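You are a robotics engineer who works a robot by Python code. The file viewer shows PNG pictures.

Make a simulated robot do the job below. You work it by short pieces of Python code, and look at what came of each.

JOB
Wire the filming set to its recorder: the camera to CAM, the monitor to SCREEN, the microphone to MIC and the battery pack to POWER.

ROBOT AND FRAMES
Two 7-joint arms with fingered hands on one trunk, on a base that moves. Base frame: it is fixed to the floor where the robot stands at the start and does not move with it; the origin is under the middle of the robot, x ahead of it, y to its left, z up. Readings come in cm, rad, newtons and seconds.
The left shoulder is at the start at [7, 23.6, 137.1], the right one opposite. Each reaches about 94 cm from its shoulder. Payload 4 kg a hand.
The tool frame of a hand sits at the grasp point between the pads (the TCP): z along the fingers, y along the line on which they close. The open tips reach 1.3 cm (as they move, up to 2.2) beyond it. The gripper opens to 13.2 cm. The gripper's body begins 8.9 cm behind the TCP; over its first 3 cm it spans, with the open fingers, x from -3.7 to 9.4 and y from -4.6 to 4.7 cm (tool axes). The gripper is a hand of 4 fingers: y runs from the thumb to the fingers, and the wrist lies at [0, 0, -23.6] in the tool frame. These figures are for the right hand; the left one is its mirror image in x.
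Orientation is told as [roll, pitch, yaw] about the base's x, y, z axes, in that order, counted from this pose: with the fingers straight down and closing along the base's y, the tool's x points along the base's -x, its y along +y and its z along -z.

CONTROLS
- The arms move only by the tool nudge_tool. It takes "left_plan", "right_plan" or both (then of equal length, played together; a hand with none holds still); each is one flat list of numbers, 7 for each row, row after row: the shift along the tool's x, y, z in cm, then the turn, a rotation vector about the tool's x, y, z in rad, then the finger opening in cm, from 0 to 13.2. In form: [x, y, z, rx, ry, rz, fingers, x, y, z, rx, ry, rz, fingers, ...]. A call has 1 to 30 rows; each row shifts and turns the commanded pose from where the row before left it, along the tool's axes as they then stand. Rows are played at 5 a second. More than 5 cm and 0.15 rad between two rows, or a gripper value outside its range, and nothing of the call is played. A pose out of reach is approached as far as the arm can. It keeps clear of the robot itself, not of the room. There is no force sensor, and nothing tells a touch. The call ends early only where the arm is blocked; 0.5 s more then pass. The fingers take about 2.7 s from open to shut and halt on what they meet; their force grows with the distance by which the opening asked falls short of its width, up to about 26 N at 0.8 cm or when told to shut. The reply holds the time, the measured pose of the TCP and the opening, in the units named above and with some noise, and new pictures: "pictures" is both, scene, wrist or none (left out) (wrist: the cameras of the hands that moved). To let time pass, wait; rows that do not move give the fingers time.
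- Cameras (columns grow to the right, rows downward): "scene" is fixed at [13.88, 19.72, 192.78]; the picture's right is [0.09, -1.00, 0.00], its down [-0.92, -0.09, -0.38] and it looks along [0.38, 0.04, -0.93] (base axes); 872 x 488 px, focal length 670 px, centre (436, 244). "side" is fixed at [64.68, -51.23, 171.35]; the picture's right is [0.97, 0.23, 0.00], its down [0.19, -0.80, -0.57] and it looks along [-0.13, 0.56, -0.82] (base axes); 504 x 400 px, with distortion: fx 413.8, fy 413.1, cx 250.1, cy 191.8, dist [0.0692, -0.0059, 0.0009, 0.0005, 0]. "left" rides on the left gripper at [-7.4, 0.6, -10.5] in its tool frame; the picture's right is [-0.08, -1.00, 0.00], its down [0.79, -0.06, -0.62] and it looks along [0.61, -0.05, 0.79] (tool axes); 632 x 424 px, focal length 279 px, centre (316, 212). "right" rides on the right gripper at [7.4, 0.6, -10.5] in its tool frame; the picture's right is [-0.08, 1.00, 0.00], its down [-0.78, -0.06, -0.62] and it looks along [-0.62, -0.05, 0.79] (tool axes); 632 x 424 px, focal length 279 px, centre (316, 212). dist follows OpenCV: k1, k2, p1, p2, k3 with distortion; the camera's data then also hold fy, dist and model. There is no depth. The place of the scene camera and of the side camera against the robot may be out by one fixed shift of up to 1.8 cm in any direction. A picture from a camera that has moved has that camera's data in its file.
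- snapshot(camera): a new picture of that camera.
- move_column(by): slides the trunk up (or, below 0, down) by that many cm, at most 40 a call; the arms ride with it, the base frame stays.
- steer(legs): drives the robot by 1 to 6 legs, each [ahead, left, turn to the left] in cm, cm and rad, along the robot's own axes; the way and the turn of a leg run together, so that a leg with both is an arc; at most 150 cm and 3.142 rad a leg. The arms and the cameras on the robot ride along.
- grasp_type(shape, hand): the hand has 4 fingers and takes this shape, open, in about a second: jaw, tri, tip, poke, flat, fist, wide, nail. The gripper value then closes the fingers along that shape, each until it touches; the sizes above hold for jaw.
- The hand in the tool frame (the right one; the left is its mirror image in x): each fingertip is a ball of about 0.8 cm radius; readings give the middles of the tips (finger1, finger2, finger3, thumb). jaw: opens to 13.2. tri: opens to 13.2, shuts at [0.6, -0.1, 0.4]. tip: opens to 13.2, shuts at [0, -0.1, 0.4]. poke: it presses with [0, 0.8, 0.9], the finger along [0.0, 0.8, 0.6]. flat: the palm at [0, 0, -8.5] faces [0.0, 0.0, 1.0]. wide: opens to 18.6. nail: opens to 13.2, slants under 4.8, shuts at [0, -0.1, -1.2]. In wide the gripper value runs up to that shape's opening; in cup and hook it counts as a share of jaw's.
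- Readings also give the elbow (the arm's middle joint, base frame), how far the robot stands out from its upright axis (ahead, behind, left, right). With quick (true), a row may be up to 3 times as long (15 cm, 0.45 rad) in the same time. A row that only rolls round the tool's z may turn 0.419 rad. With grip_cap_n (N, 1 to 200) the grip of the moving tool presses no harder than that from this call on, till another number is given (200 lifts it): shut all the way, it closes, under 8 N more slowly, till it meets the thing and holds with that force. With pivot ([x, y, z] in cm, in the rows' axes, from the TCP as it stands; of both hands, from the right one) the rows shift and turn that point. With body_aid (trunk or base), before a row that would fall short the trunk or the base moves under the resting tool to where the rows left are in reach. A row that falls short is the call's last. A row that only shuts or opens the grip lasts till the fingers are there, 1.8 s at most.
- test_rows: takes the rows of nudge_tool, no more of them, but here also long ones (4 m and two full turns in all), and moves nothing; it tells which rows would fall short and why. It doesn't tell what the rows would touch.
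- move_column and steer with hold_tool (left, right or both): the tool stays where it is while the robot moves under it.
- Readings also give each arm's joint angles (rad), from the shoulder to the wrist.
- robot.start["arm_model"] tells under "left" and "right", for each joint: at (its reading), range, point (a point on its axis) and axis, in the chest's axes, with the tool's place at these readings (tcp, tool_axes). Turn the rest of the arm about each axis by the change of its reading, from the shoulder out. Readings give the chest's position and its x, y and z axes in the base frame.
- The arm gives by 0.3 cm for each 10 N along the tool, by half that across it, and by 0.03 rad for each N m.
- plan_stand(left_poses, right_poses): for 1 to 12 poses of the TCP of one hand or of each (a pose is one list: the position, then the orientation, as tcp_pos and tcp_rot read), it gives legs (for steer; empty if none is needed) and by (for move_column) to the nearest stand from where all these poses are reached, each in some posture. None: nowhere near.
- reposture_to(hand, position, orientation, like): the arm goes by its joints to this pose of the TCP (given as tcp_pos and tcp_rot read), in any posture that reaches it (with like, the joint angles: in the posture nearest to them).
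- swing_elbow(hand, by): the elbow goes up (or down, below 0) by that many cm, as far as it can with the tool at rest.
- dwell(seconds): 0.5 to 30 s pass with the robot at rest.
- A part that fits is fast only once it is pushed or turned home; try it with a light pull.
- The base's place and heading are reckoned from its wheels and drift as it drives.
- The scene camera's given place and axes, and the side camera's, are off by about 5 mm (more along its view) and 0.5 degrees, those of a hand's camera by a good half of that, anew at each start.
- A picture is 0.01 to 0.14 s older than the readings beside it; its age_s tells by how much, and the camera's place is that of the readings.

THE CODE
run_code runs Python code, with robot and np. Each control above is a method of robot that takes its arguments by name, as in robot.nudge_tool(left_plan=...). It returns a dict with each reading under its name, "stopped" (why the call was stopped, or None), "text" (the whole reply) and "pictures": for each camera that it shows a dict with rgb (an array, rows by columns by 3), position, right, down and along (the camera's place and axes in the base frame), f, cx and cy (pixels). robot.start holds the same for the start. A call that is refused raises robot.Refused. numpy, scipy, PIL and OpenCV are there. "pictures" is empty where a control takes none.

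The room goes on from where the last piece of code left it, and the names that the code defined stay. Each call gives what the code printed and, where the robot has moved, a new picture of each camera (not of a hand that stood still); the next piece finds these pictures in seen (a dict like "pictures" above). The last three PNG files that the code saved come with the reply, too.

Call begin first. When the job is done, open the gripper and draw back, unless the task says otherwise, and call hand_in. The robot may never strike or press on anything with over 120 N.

Request:
begin()

```text
The code runs in /workdir/runs/start0.
time_s: 0.0
left_tcp_pos: [48.0, 41.72, 119.9]
left_tcp_rot: [-0.002, 0.002, 0.0]
left_width: 13.18
left_shape: jaw
left_fingertips: [[-2.36, 7.4, 0.42], [0.01, 7.32, 0.49], [2.34, 7.42, 0.48], [0.05, -7.62, 0.37]]
left_joint angles: [-0.393, 2.361, 0.267, 1.88, -1.079, 0.6, -2.407]
left_elbow: [19.32, 47.22, 159.29]
right_tcp_pos: [33.41, -3.27, 118.01]
right_tcp_rot: [0.001, 0.0, 0.0]
right_width: 13.18
right_shape: jaw
right_fingertips: [[2.3, 7.39, 0.5], [-0.01, 7.36, 0.41], [-2.28, 7.4, 0.5], [0.0, -7.53, 0.43]]
right_joint angles: [2.051, 0.333, -1.58, 2.3, -1.367, 0.433, 2.011]
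right_elbow: [37.03, -31.86, 152.84]
trunk travel left (down, up): [-85.0, 9.0]
robot x, y, heading: [-0.43, -0.08, -0.003]
stands out: [58.0, 28.8, 55.9, 38.4]
chest position: [0.34, 0.25, 136.95]
chest axes: [[1.0, 0.0, -0.003], [0.0, 1.0, -0.0012], [0.003, 0.0012, 1.0]]
at 0 s; pictures: scene, right, left, side
```

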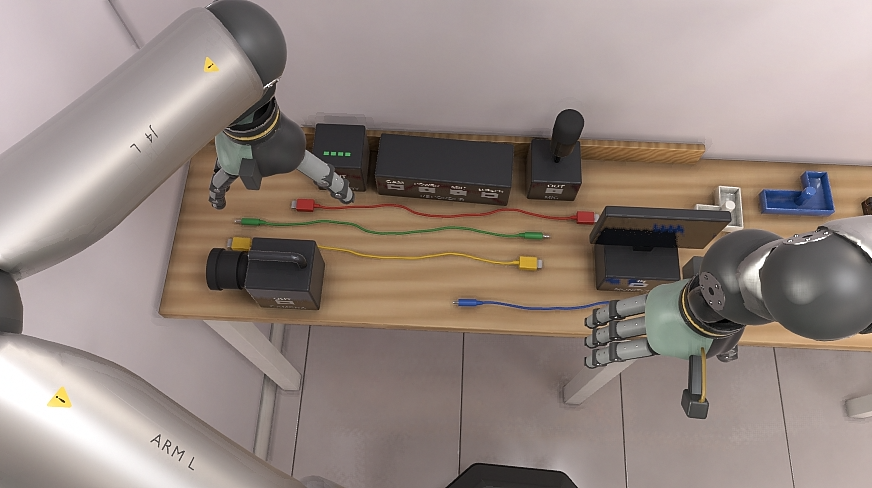

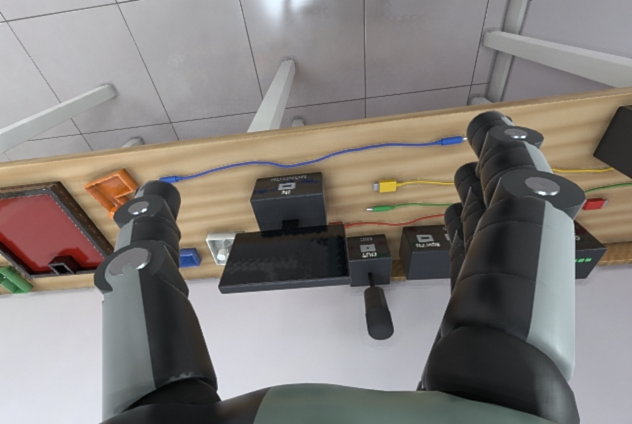

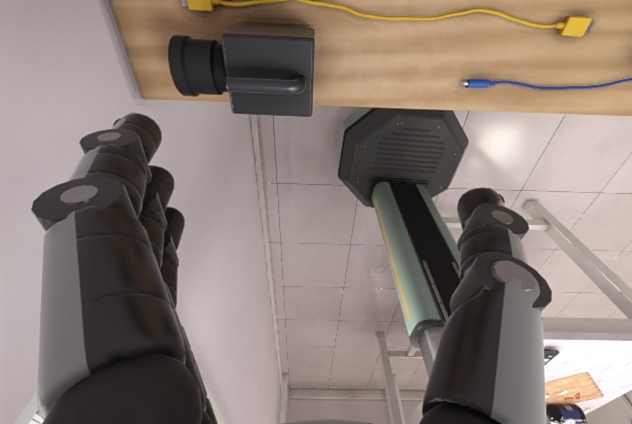

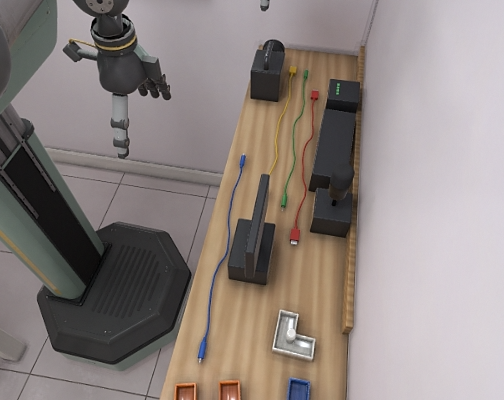

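```python
from PIL import Image
import cv2, os
S=robot.start
print(S.keys())
for k,p in S['pictures'].items():
    print(k,{a:(b if a!='rgb' else b.shape) for a,b in p.items()})
print(S['arm_model'])
def crop(p,box,scale,name):
    im=Image.fromarray(p['rgb'] if isinstance(p,dict) else p).crop(box)
    im=im.resize((int(im.width*scale),int(im.height*scale)),Image.LANCZOS); im.save(name)
crop(S['pictures']['scene'],(190,100,480,330),4.5,'a.png')
crop(S['pictures']['scene'],(440,100,760,330),4.5,'b.png')
crop(S['pictures']['right'],(140,120,632,350),3,'c.png')
```

```text
dict_keys(['stopped', 'text', 'time_s', 'left_tcp_pos', 'left_tcp_rot', 'left_width', 'left_shape', 'left_fingertips', 'left_joint angles', 'left_elbow', 'right_tcp_pos', 'right_tcp_rot', 'right_width', 'right_shape', 'right_fingertips', 'right_joint angles', 'right_elbow', 'trunk travel left (down, up)', 'robot x, y, heading', 'stands out', 'chest position', 'chest axes', 'pictures', 'arm_model'])
scene {'position': array([ 13.88,  19.72, 192.78]), 'right': array([ 0.0941, -0.9956,  0.    ]), 'down': array([-0.921 , -0.0871, -0.3796]), 'along': array([ 0.3779,  0.0357, -0.9251]), 'f': 670.4, 'cx': 436.0, 'cy': 244.0, 'age_s': 0.03, 'rgb': (488, 872, 3)}
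right {'position': array([ 26.14,  -2.67, 128.39]), 'right': array([7.850e-02, 9.969e-01, 2.000e-04]), 'down': array([ 0.7856, -0.0619,  0.6156]), 'along': array([ 0.6138, -0.0482, -0.788 ]), 'f': 279.3, 'cx': 316.0, 'cy': 212.0, 'age_s': 0.033, 'rgb': (424, 632, 3)}
left {'position': array([ 55.47,  42.3 , 130.29]), 'right': array([ 7.840e-02, -9.969e-01,  5.000e-04]), 'down': array([-0.7839, -0.0614,  0.6178]), 'along': array([-0.6159, -0.0488, -0.7863]), 'f': 279.3, 'cx': 316.0, 'cy': 212.0, 'age_s': 0.017, 'rgb': (424, 632, 3)}
side {'position': array([ 64.68, -51.23, 171.35]), 'right': array([0.9731, 0.2306, 0.    ]), 'down': array([ 0.189 , -0.7975, -0.5729]), 'along': array([-0.1321,  0.5575, -0.8196]), 'f': 413.8, 'cx': 250.1, 'cy': 191.8, 'fy': 413.1, 'dist': array([ 0.0692, -0.0059,  0.0009,  0.0005,  0.    ]), 'model': 'radial', 'age_s': 0.026, 'rgb': (400, 504, 3)}
{'left': {'at': [-0.3927, 2.36213, 0.26738, 1.88024, -1.07861, 0.59987, -2.40663], 'range': [[-1.15192, 2.96706], [-0.40143, 2.56563], [-2.56563, 2.56563], [0.03491, 2.51327], [-1.46608, 1.46608], [-2.00713, 2.00713], [-3.00197, 3.00197]], 'point': [[6.58, 16.06, 0.07], [6.58, 23.38, 0.08], [9.4, 30.7, 6.94], [18.99, 47.18, 22.35], [44.11, 38.1, 13.31], [47.11, 41.39, 6.86], [47.14, 41.4, 1.36]], 'axis': [[0.0, -1.0, -0.0012], [0.925, 0.0005, -0.3799], [-0.2702, -0.702, -0.6589], [-0.0131, 0.687, -0.7266], [-0.5506, -0.6115, -0.5682], [-0.7418, 0.6706, -0.0029], [-0.0052, -0.0014, 1.0]], 'slides': [False, False, False, False, False, False, False], 'tcp': [47.23, 41.43, -16.78], 'tool_axes': [[-1.0, 0.0, -0.0052], [0.0, 1.0, 0.0014], [0.0052, 0.0014, -1.0]]}, 'right': {'at': [2.05041, 0.33318, -1.57865, 2.30052, -1.36747, 0.43232, 2.01132], 'range': [[-1.15192, 2.96706], [-0.40143, 2.56563], [-2.56563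, 2.56563], [0.03491, 2.51327], [-1.46608, 1.46608], [-2.00713, 2.00713], [-3.00197, 3.00197]], 'point': [[6.58, -16.39, 0.03], [6.58, -23.72, 0.02], [15.31, -27.13, 4.59], [36.58, -32.13, 15.7], [29.64, -5.07, 11.89], [32.65, -3.66, 4.78], [32.68, -3.65, -0.72]], 'axis': [[0.0, -1.0, -0.0012], [0.4641, 0.0011, -0.8858], [0.8371, -0.3276, 0.4382], [-0.4618, 0.0063, 0.8869], [0.8195, 0.3857, 0.4239], [-0.4257, 0.9049, -0.0004], [0.0051, 0.0019, -1.0]], 'slides': [False, False, False, False, False, False, False], 'tcp': [32.77, -3.62, -18.85], 'tool_axes': [[-1.0, 0.0008, -0.0051], [0.0008, 1.0, 0.0019], [0.0051, 0.0019, -1.0]]}}
at 0 s; pictures: a.png, b.png, c.png
```

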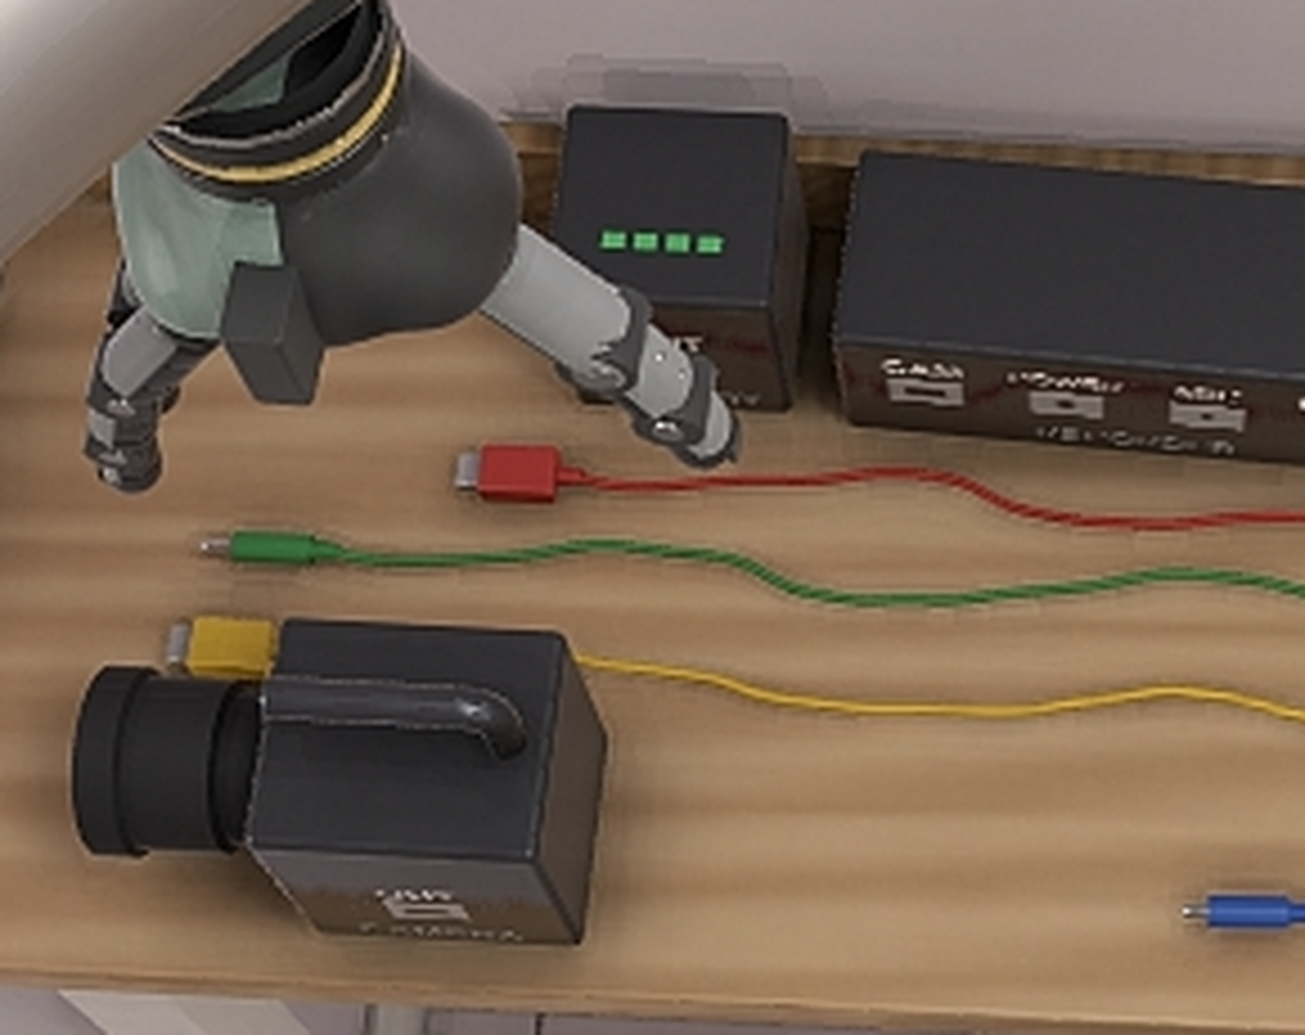

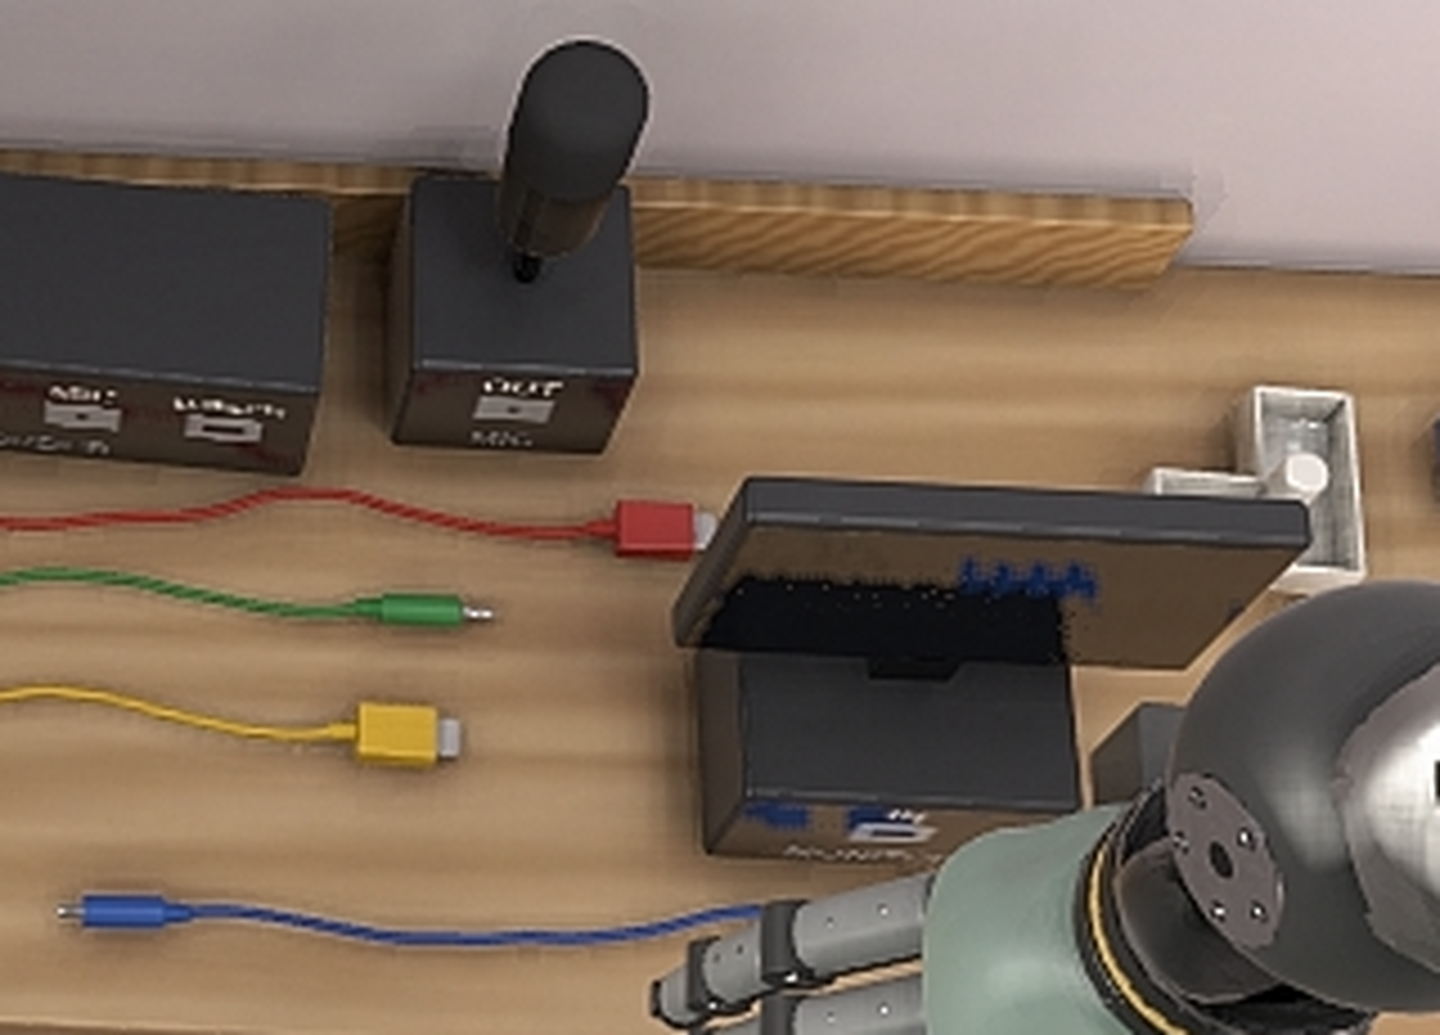

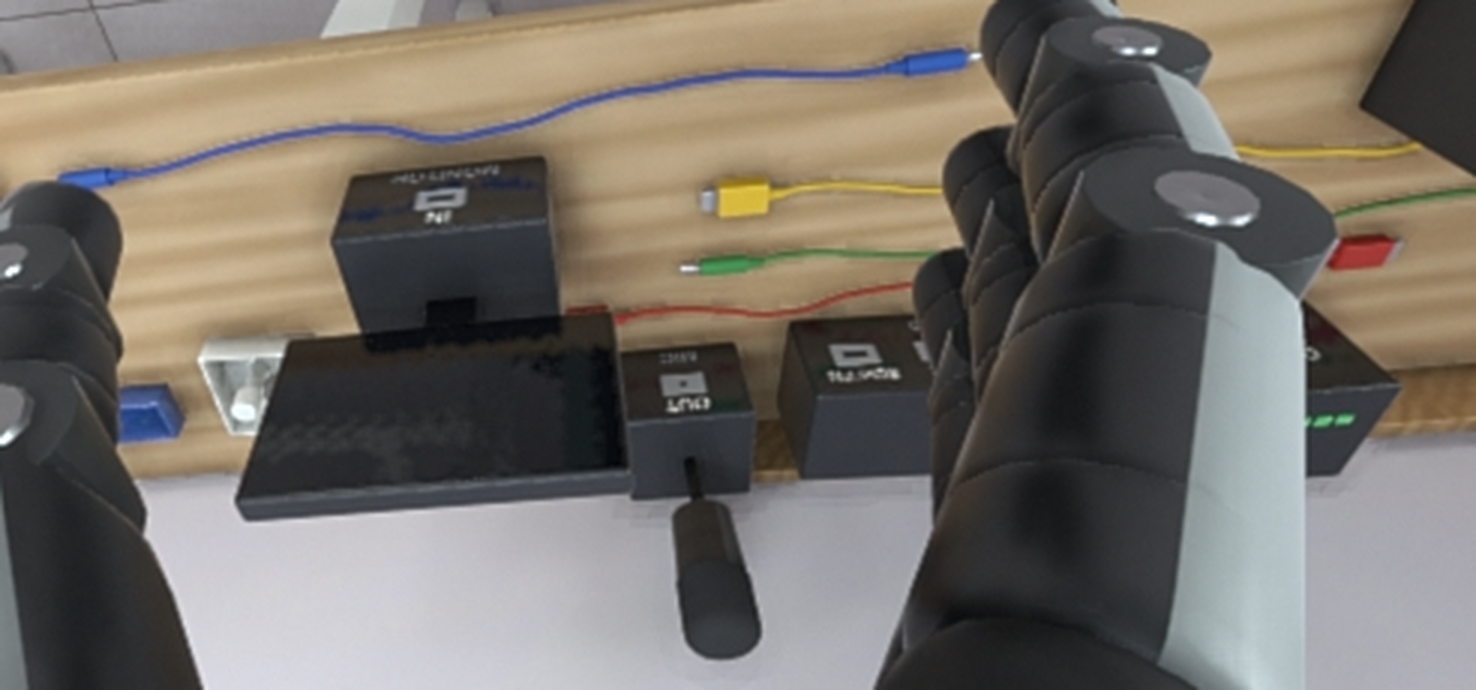

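```python
from scipy.spatial.transform import Rotation as Rot
np.set_printoptions(precision=2,suppress=True,linewidth=160)
R0=np.diag([-1.,1,-1])
def rpy2R(r): return Rot.from_euler('xyz',r).as_matrix()@R0
def R2rpy(R): return Rot.from_matrix(R@R0.T).as_euler('xyz')
def ray(p,uv):
    u,v=uv
    if 'dist' in p:
        K=np.array([[p['f'],0,p['cx']],[0,p['fy'],p['cy']],[0,0,1]])
        x,y=cv2.undistortPoints(np.array([[[u,v]]],float),K,np.array(p['dist']))[0,0]
    else: x,y=(u-p['cx'])/p['f'],(v-p['cy'])/p['f']
    d=np.array(p['along'])+x*np.array(p['right'])+y*np.array(p['down'])
    return np.array(p['position'],float),d/np.linalg.norm(d)
def proj(p,P):
    P=np.atleast_2d(np.array(P,float))-p['position']
    c=np.stack([P@p['right'],P@p['down'],P@p['along']],1)
    if 'dist' in p:
        K=np.array([[p['f'],0,p['cx']],[0,p['fy'],p['cy']],[0,0,1]])
        return cv2.projectPoints(c,np.zeros(3),np.zeros(3),K,np.array(p['dist']))[0].reshape(-1,2).squeeze()
    return (c[:,:2]/c[:,2:]*p['f']+[p['cx'],p['cy']]).squeeze()
def tri(obs):
    A=np.zeros((3,3));b=np.zeros(3)
    for p,uv in obs:
        o,d=ray(p,uv);M=np.eye(3)-np.outer(d,d);A+=M;b+=M@o
    X=np.linalg.solve(A,b)
    return X,[np.round(proj(p,X)-uv,1) for p,uv in obs]
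def onz(p,uv,z):
    o,d=ray(p,uv);return o+d*(z-o[2])/d[2]
def onx(p,uv,x):
    o,d=ray(p,uv);return o+d*(x-o[0])/d[0]
P0=S['pictures']
print('blueL',tri([(P0['scene'],(467,302.5)),(P0['side'],(243,160)),(P0['right'],(452,141)),(P0['left'],(479,83))]))
print('blueL hands',tri([(P0['right'],(452,141)),(P0['left'],(479,83))]))
print('yelR',tri([(P0['scene'],(528,263)),(P0['right'],(387.5,186)),(P0['left'],(575,27))]))
print('yelR hands',tri([(P0['right'],(387.5,186)),(P0['left'],(575,27))]))
print('greenR',tri([(P0['scene'],(533.5,235.5)),(P0['right'],(383,208.5)),(P0['side'],(284,201))]))
print('redR',tri([(P0['scene'],(585.5,217.5)),(P0['side'],(295,235))]))
print('redL',tri([(P0['scene'],(305,205)),(P0['side'],(315,96)),(P0['right'],(594,204))]))
crop(P0['side'],(150,20,400,400),3.5,'a.png')
crop(P0['left'],(100,0,632,130),2.8,'b.png')
```

```text
blueL (array([46.88, 17.44, 85.7 ]), [array([1.4, 4.4]), array([ 1.6, -2. ]), array([-2.7,  1.9]), array([-1.1, -0.6])])
blueL hands (array([46.67, 17.55, 85.99]), [array([-1. ,  1.4]), array([-1.6,  1.4])])
yelR (array([54.74,  7.97, 86.19]), [array([-0.3,  3.7]), array([-0.2,  2.9]), array([ 0.2, -1.5])])
yelR hands (array([54.44,  7.91, 86.03]), [array([-0.5,  1. ]), array([-1.8,  1.2])])
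greenR (array([60.16,  7.21, 85.23]), [array([-0.8,  4.4]), array([-2.8,  1.2]), array([ 2.3, -1.7])])
redR (array([64.52, -2.11, 85.61]), [array([1.7, 3.3]), array([ 2.5, -1.1])])
redL (array([62.16, 47.47, 85.18]), [array([0.7, 4.9]), array([ 2.2, -2.5]), array([-3.6,  0.7])])
at 0 s; pictures: a.png, b.png
```

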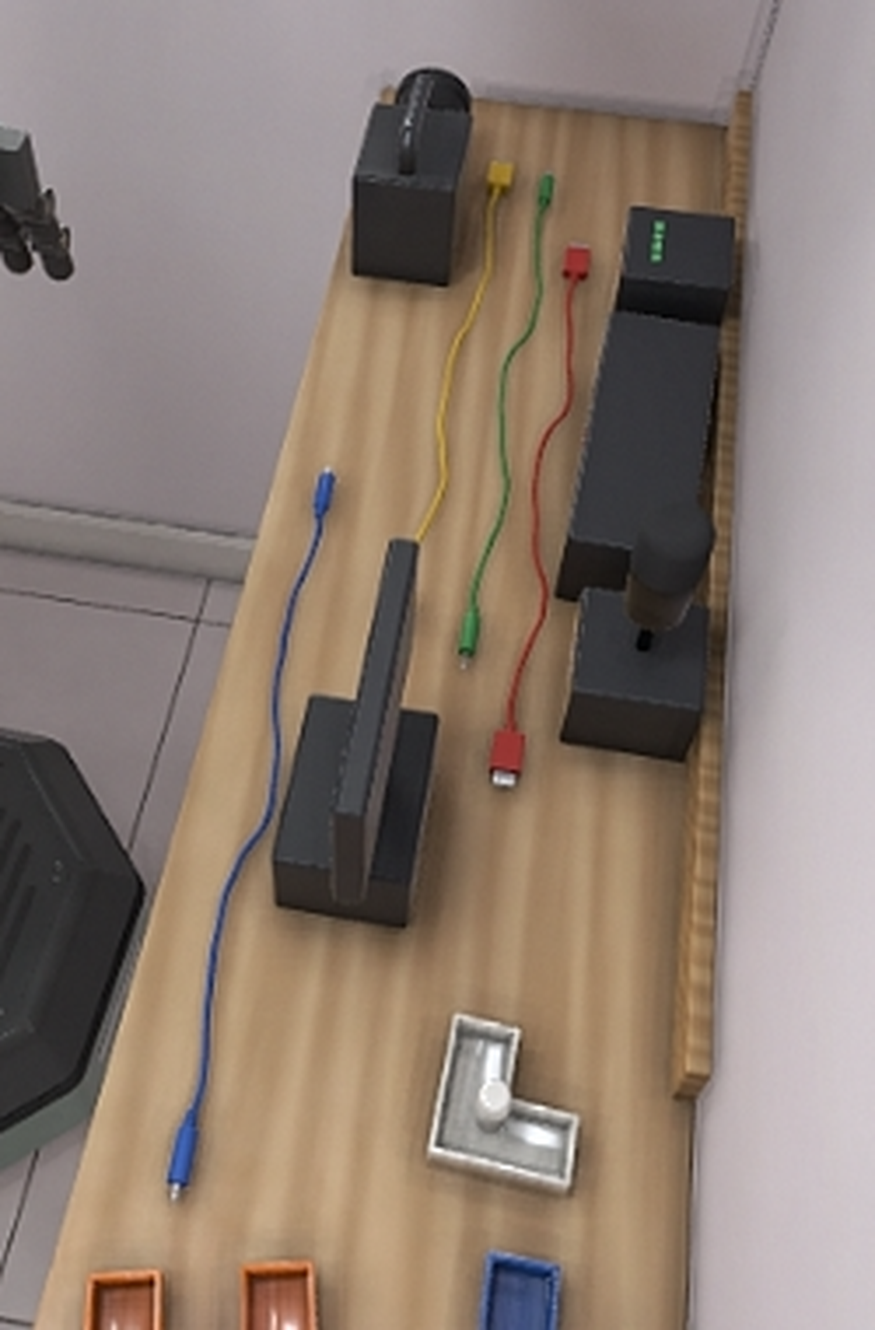

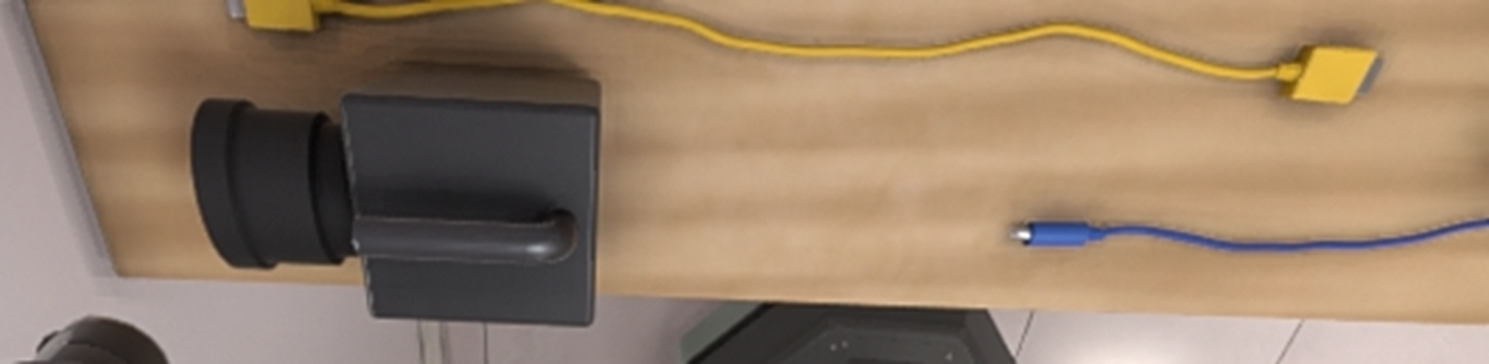

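```python
sc=P0['scene']
def A(u,v): return (190+u/4.5,100+v/4.5)
def B(u,v): return (440+u/4.5,100+v/4.5)
for n,uv in dict(tabFL=(160,315),tabFR=(860,350),tabBL=(195,140),tabBR=(860,166),camBL=A(320,936),camBR=A(580,943),camBackR=A(607,742),batBL=A(583,404),batBR=A(790,410),recBL=A(853,424),recBR=B(302,473),micBL=B(393,442),micBR=B(603,453),monBL=B(705,853),railR=B(1150,290)).items():
    print(n,onz(sc,uv,85))
for n,uv in dict(redL=A(518,474),greenL=A(272,548),yelL=A(232,645),blueL=B(125,912),redR=B(655,530),greenR=B(422,610),yelR=B(397,735)).items():
    print(n,onz(sc,uv,85.7))
print('blueR',onz(P0['right'],(169,179.5),85.7),onz(P0['side'],(202,351),85.7))
for n,uv,x in [('cam',A(425,907),43.3),('CAM',A(925,392),66),('POW',A(1067,403),66),('MIC',A(1208,414),66),('SCR',B(224,429),66),('mic',B(513,409),68),('mon',B(890,830),51.3),('camtop',A(535,858),43.3),('rectop',B(320,389),66)]:
    print(n,onx(sc,uv,x))
```

```text
tabFL [40.86 68.44 85.  ]
tabFR [ 45.8  -46.77  85.  ]
tabBL [74.47 70.38 85.  ]
tabBR [ 80.51 -51.71  85.  ]
camBL [43.64 51.91 85.  ]
camBR [44.28 42.25 85.  ]
camBackR [52.26 42.5  85.  ]
batBL [66.43 45.71 85.  ]
batBR [66.94 37.44 85.  ]
recBL [66.56 34.86 85.  ]
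recBR [66.55 11.98 85.  ]
micBL [68.25  8.45 85.  ]
micBR [68.55  0.14 85.  ]
monBL [52.18 -3.95 85.  ]
railR [ 78.01 -21.85  85.  ]
redL [62.8  47.59 85.7 ]
greenL [58.75 56.58 85.7 ]
yelL [54.59 57.3  85.7 ]
blueL [47.6  17.58 85.7 ]
redR [65.04 -1.81 85.7 ]
greenR [60.8   7.11 85.7 ]
yelR [55.55  7.85 85.7 ]
blueR [ 50.03 -30.76  85.7 ] [ 50.48 -32.48  85.7 ]
cam [43.3  46.57 91.27]
CAM [66.   31.66 89.45]
POW [66.   26.18 89.54]
MIC [66.   20.77 89.61]
SCR [66.   15.36 89.35]
mic [68.    4.36 89.15]
mon [51.3  -9.01 91.62]
camtop [43.3  41.43 98.19]
rectop [66.   12.1  93.28]
at 0 s; pictures: none, as the robot has not moved
```

```python
import time
last=S
cmd={}
def meas(h,r=None):
    r=r or last
    return np.array(r[h+'_tcp_pos'],float),rpy2R(r[h+'_tcp_rot'])
def sync(h): cmd[h]=meas(h)
sync('left');sync('right')
wid={'left':13.2,'right':13.2}
def rows_to(p0,Ra,p1,Rb,w0,w1,step,rstep,n=None):
    rv=Rot.from_matrix(Ra.T@Rb).as_rotvec()
    if n is None: n=max(1,int(np.ceil(np.linalg.norm(p1-p0)/step-1e-9)),int(np.ceil(np.linalg.norm(rv)/rstep-1e-9)))
    out=[];R=Ra
    for i in range(n):
        d=R.T@((p1-p0)/n)
        out.append(list(d)+list(rv/n)+[w1])
        R=R@Rot.from_rotvec(rv/n).as_matrix()
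    return out
def status(h,r=None):
    r=r or last
    p,R=meas(h,r)
    print(h,'t',r['time_s'],'pos',p,'rot',r[h+'_tcp_rot'],'w',r[h+'_width'],'err',p-cmd[h][0],'rerr',np.round(Rot.from_matrix(R@cmd[h][1].T).as_rotvec()*57.3,1),'elb',r[h+'_elbow'],'q',r[h+'_joint angles'],'STOP' if r['stopped'] else '',r['stopped'] or '')
def go(h,p=None,R=None,w=None,step=3.0,rstep=0.12,d=None,pics=None,quiet=False,**kw):
    global last
    p0,Ra=cmd[h]
    p1=p0.copy() if p is None else np.array(p,float)
    if d is not None: p1=p1+np.array(d,float)
    Rb=Ra if R is None else R
    w1=wid[h] if w is None else w
    rows=rows_to(p0,Ra,p1,Rb,wid[h],w1,step,rstep)
    for i in range(0,len(rows),30):
        a={h+'_plan':[float(x) for r in rows[i:i+30] for x in r]}
        if pics and i+30>=len(rows): a['pictures']=pics
        last=robot.nudge_tool(**a,**kw)
        if last['stopped']:
            print('STOPPED',last['stopped']); print(last['text']); sync(h); wid[h]=w1; status(h); return False
    cmd[h]=(p1,Rb);wid[h]=w1
    if not quiet: status(h)
    return True
def test(h,wps):
    p0,Ra=cmd[h];rows=[]
    for p1,Rb in wps:
        p1=np.array(p1,float)
        rows+=rows_to(p0,Ra,p1,Rb,wid[h],wid[h],12,0.5);p0,Ra=p1,Rb
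    r=robot.test_rows(**{h+'_plan':[float(x) for r in rows for x in r]})
    print(len(rows),r['text']);return r
def snap(c):
    return robot.snapshot(camera=c)['pictures'][c]
def shape(h,s):
    global last
    last=robot.grasp_type(shape=s,hand=h); wid[h]=13.2
    print(s,last[h+'_width'],last[h+'_fingertips'])
ims=[]
for s in ['tip','tri','nail']:
    shape('right',s)
    for w in [4,2.3,1.2]:
        go('right',w=w,quiet=True); last=robot.dwell(seconds=0.8)
        print(s,w,last['right_width'],last['right_fingertips'])
        if w==2.3: ims.append((snap('right'),snap('scene'),snap('side')))
Image.fromarray(np.vstack([np.hstack([a['rgb'],cv2.resize(b['rgb'][230:440,550:780],(464,424)),cv2.resize(c['rgb'][0:180,40:200],(377,424))]) for a,b,c in ims])).save('a.png')
print(last['text'])
```

```text
tip 13.19 [[2.31, 10.07, -1.1], [-0.01, 7.36, 0.41], [-2.28, 10.05, -1.06], [0.0, -7.6, 0.42]]
tip 4 3.98 [[2.27, 10.35, -1.14], [-0.01, 2.67, 0.49], [-2.34, 10.36, -1.27], [0.05, -3.01, 0.4]]
tip 2.3 2.3 [[2.27, 10.35, -1.14], [0.03, 1.91, 0.52], [-2.34, 10.36, -1.27], [0.06, -2.1, 0.3]]
tip 1.2 1.2 [[2.27, 10.3, -1.17], [-0.08, 1.37, 0.48], [-2.3, 10.38, -1.21], [-0.09, -1.4, 0.34]]
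tri 13.2 [[2.28, 7.41, 0.53], [0.0, 7.15, 0.58], [-2.3, 10.38, -1.21], [0.02, -7.16, 0.49]]
tri 4 4.01 [[2.29, 2.68, 0.41], [0.0, 2.86, 0.5], [-2.23, 10.22, -1.13], [0.03, -3.02, 0.31]]
tri 2.3 2.26 [[2.3, 2.02, 0.49], [-0.04, 1.9, 0.52], [-2.27, 10.2, -1.28], [-0.03, -2.01, 0.3]]
tri 1.2 1.25 [[2.23, 1.3, 0.47], [0.04, 1.37, 0.48], [-2.29, 10.08, -1.1], [-0.04, -1.61, 0.37]]
nail 13.14 [[2.32, 9.51, -0.61], [0.01, 7.25, 0.51], [-2.29, 10.08, -1.1], [0.05, -7.06, 0.46]]
nail 4 3.98 [[2.3, 9.88, -0.76], [-0.02, 2.79, -1.16], [-2.29, 9.84, -0.88], [0.0, -2.97, -1.18]]
nail 2.3 2.21 [[2.27, 10.14, -1.1], [-0.04, 1.86, -1.08], [-2.22, 10.22, -1.21], [0.0, -2.1, -1.22]]
nail 1.2 1.17 [[2.28, 10.38, -1.19], [0.02, 1.41, -1.09], [-2.3, 10.22, -1.18], [0.03, -1.64, -1.29]]
time_s: 25.6
left_tcp_pos: [47.99, 41.73, 119.87]
left_tcp_rot: [-0.002, 0.002, 0.0]
left_width: 13.18
left_shape: jaw
left_fingertips: [[-2.36, 7.4, 0.42], [0.01, 7.32, 0.49], [2.34, 7.42, 0.48], [0.05, -7.62, 0.37]]
left_joint angles: [-0.393, 2.361, 0.267, 1.88, -1.079, 0.6, -2.407]
left_elbow: [19.32, 47.22, 159.29]
right_tcp_pos: [33.38, -3.34, 118.05]
right_tcp_rot: [-0.001, 0.0, 0.0]
right_width: 1.17
right_shape: nail
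right_fingertips: [[2.28, 10.38, -1.19], [0.02, 1.41, -1.09], [-2.3, 10.22, -1.18], [0.03, -1.64, -1.29]]
right_joint angles: [2.051, 0.335, -1.576, 2.306, -1.368, 0.435, 2.016]
right_elbow: [37.09, -32.07, 152.54]
trunk travel left (down, up): [-85.0, 9.0]
robot x, y, heading: [-0.43, -0.08, -0.003]
stands out: [58.0, 28.8, 55.9, 38.4]
chest position: [0.34, 0.25, 136.95]
chest axes: [[1.0, 0.0, -0.003], [0.0, 1.0, -0.0012], [0.003, 0.0012, 1.0]]
at 26 s; pictures: scene, right, side, a.png
```

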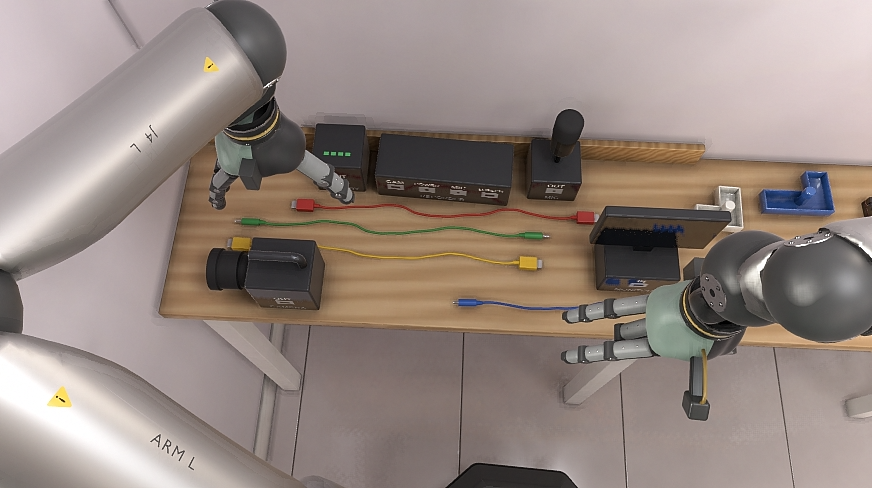

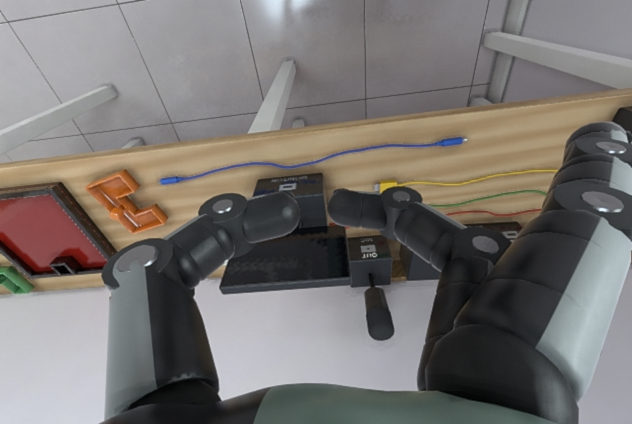

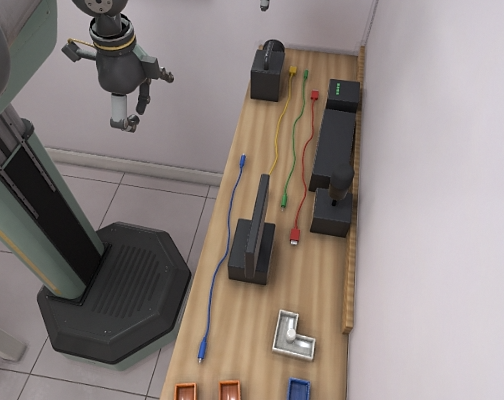

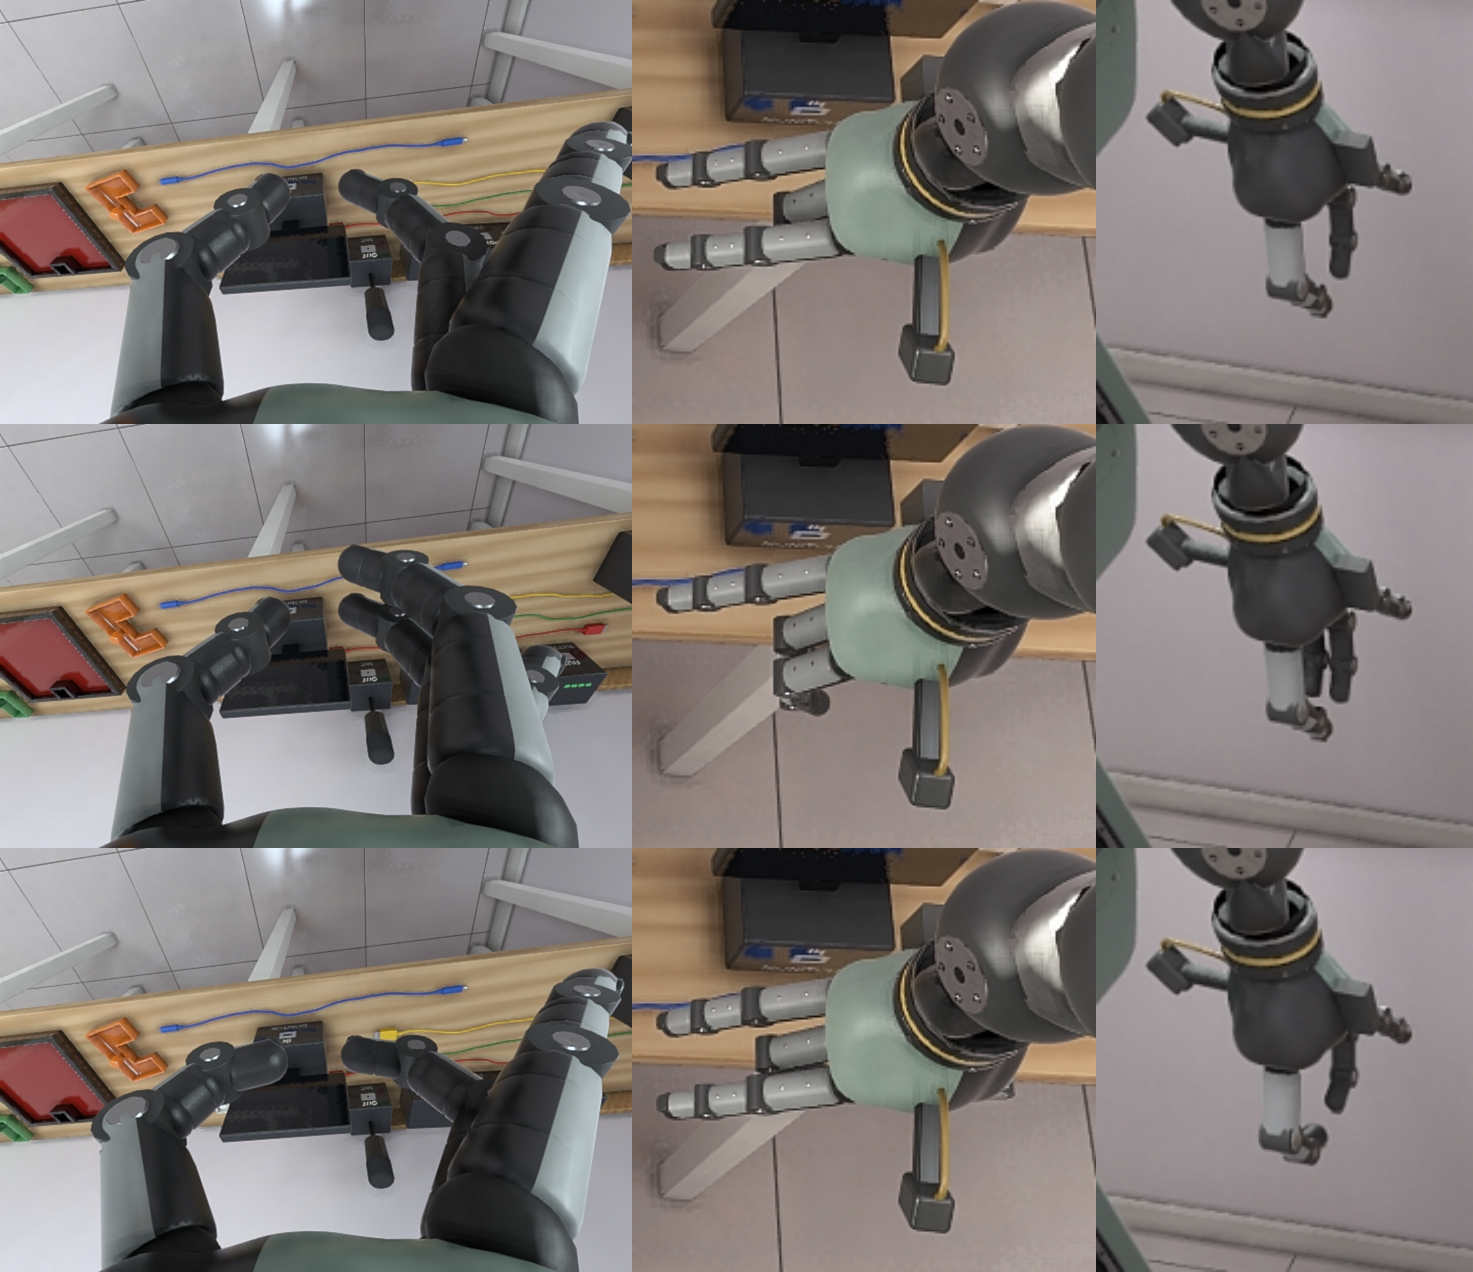

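```python
D=np.pi/180
def RT(tilt,yaw=0,roll=0): return Rot.from_euler('z',yaw*D).as_matrix()@Rot.from_euler('x',roll*D).as_matrix()@Rot.from_euler('y',-tilt*D).as_matrix()@R0
shape('right','jaw')
r=test('right',[((45,12,112),RT(25)),((57,20,98),RT(30))])
for y in (4,15,21,26,32,42):
    r=robot.plan_stand(right_poses=[[64,y,89.5,0,-35*D,0]]); print(y,r['text'][:200])
```

```text
jaw 12.73 [[2.31, 7.52, 0.5], [-0.01, 7.22, 0.61], [-2.31, 7.43, 0.39], [-0.03, -7.19, 0.53]]
4 every row is in reach
right fingertips at the last pose, as now bent (base frame): [[55.2, 27.3, 96.4], [57.3, 27.0, 97.5], [59.2, 27.3, 98.7], [57.2, 12.7, 97.6]]
4 legs: []
by: -10.0
15 legs: [[7.5, 7.5, 0.0]]
by: 0.0
21 legs: [[7.5, 7.5, 0.0]]
by: -10.0
26 legs: [[7.5, 15.0, 0.0]]
by: 0.0
32 legs: [[15.0, 15.0, 0.0]]
by: 0.0
42 legs: [[22.5, 22.5, 0.0]]
by: 0.0
at 26 s; pictures: scene, right, side
```

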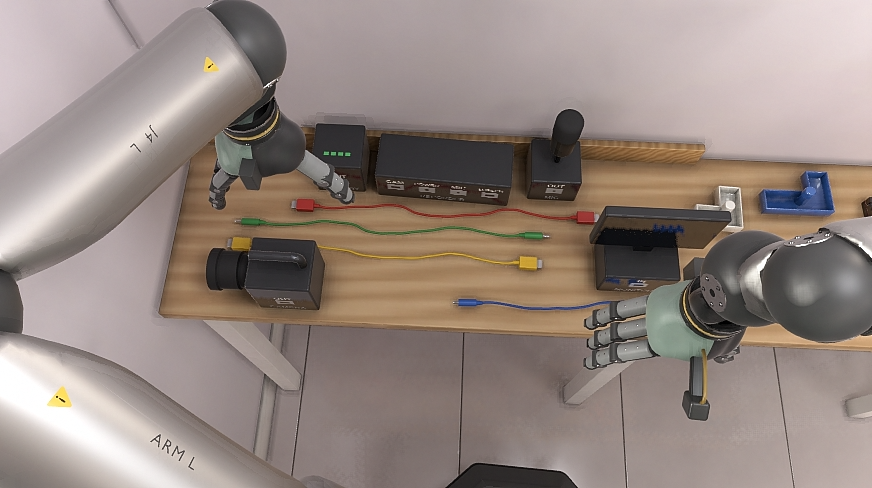

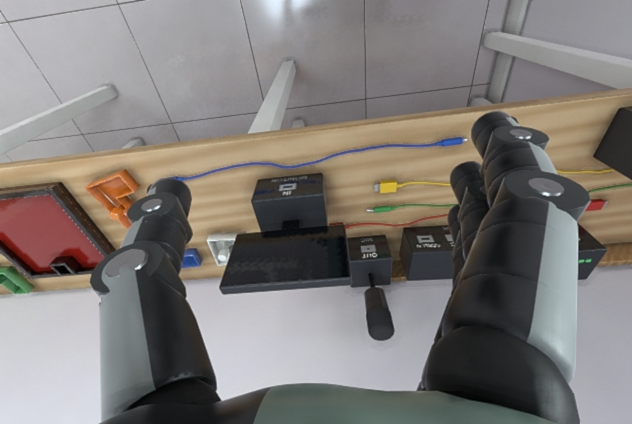

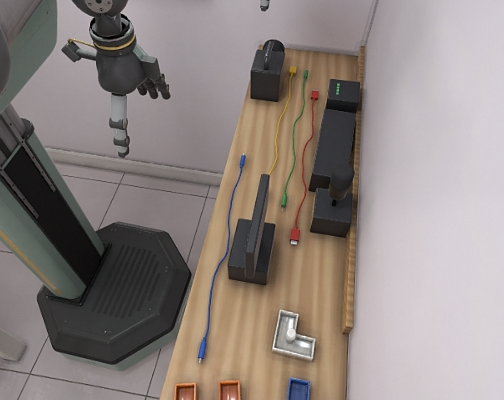

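```python
from scipy.optimize import least_squares
AM=S['arm_model']
def fk(h,q,pts=False):
    m=AM[h];R=np.eye(3);t=np.zeros(3);P=[]
    for i in range(7):
        a=np.array(m['axis'][i]);a=a/np.linalg.norm(a);p=np.array(m['point'][i])
        P.append(R@p+t)
        th=q[i]-m['at'][i];K=np.array([[0,-a[2],a[1]],[a[2],0,-a[0]],[-a[1],a[0],0]])
        Ri=np.eye(3)+np.sin(th)*K+(1-np.cos(th))*K@K
        t=R@(p-Ri@p)+t;R=R@Ri
    T=(R@np.array(m['tcp'])+t,R@np.array(m['tool_axes']).T)
    return (T+(np.array(P),)) if pts else T
def ik(h,p,R,chest,q0,reg=0.02):
    rg=np.array(AM[h]['range']);lo,hi=rg[:,0]+0.05,rg[:,1]-0.05
    q0=np.clip(q0,lo+1e-3,hi-1e-3)
    def f(q):
        a,b=fk(h,q);return np.r_[(a+chest-p)/5,Rot.from_matrix(b@R.T).as_rotvec()*5,reg*(q-q0)]
    s=least_squares(f,q0,bounds=(lo,hi),max_nfev=60)
    return s.x,np.linalg.norm(s.fun[:6])
for h in ('left','right'):
    a,b,P=fk(h,last[h+'_joint angles'],True);print(a+last['chest position'],P+last['chest position'])
    print(np.linalg.norm(P[3]-P[1]),np.linalg.norm(P[5]-P[3]))
go('right',(45,12,112),RT(25))
go('right',(57,20,98),RT(30))
```

```text
[ 47.55  41.7  120.13] [[  6.92  16.31 137.02]
 [  6.92  23.63 137.03]
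 [  9.74  30.96 143.88]
 [ 19.33  47.46 159.27]
 [ 44.45  38.39 150.23]
 [ 47.44  41.68 143.77]
 [ 47.47  41.69 138.27]]
34.87694106783317 32.61974262657957
[ 32.96  -3.47 118.13] [[  6.92 -16.14 136.98]
 [  6.92 -23.47 136.97]
 [ 15.64 -26.9  141.54]
 [ 36.89 -31.94 152.67]
 [ 29.84  -4.91 148.86]
 [ 32.86  -3.49 141.76]
 [ 32.88  -3.48 136.26]]
34.87965741860303 30.740915265294245
right t 28.5 pos [ 44.92  11.86 112.02] rot [-0.003, -0.436, 0.0] w 13.16 err [-0.08 -0.14  0.02] rerr [-0.2  0.  -0.1] elb [35.38, -12.92, 154.67] q [2.15, -0.23, -1.911, 1.868, -1.176, 0.026, 2.08]  
right t 30.5 pos [56.86 19.73 98.04] rot [-0.005, -0.519, 0.008] w 13.16 err [-0.14 -0.27  0.04] rerr [-0.2  0.3  0.3] elb [37.67, -6.89, 134.3] q [1.524, -0.408, -1.906, 1.054, -1.229, -0.405, 1.475]
at 31 s; pictures: scene, right, side
```

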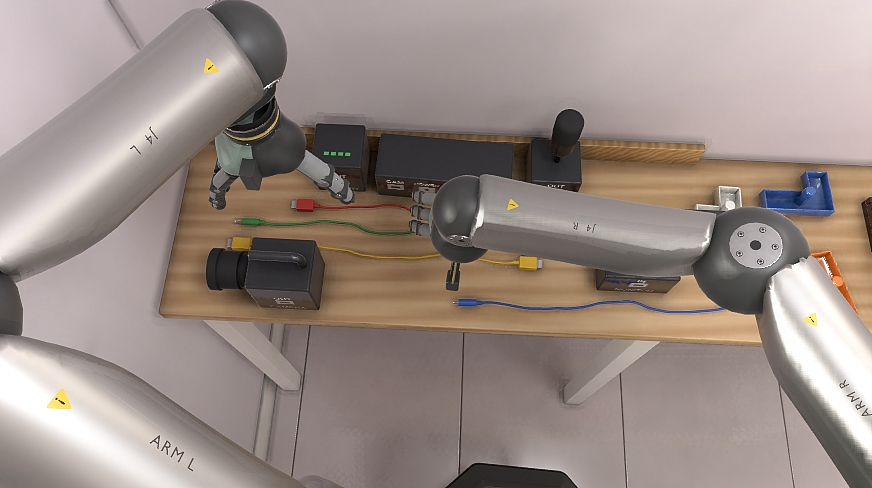

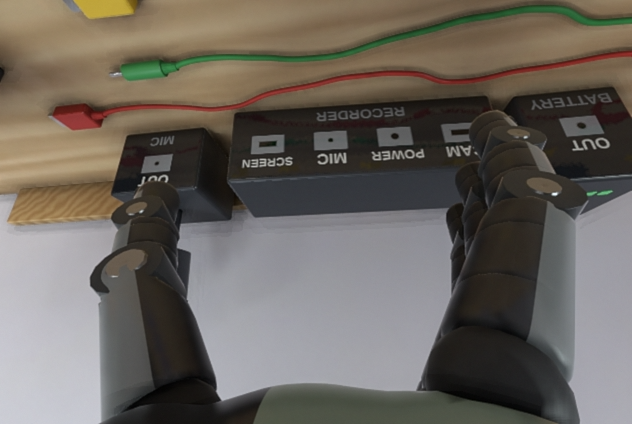

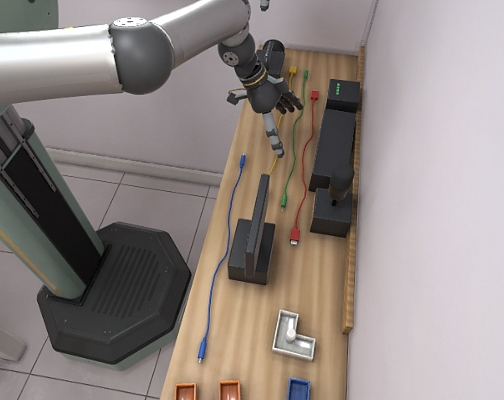

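```python
def show(p,box,scale,name,flip=True,gamma=1.0):
    im=Image.fromarray(p['rgb']).crop(box)
    im=im.resize((int(im.width*scale),int(im.height*scale)),Image.BICUBIC)
    if gamma!=1: im=Image.fromarray((255*(np.array(im)/255.)**gamma).astype(np.uint8))
    if flip: im=im.rotate(180)
    im.save(name)
V1=seen['right']
show(V1,(220,80,632,200),3.8,'a.png',gamma=0.8)
show(V1,(30,0,230,200),5,'b.png',gamma=0.8)
```

```text
at 31 s; pictures: a.png, b.png
```

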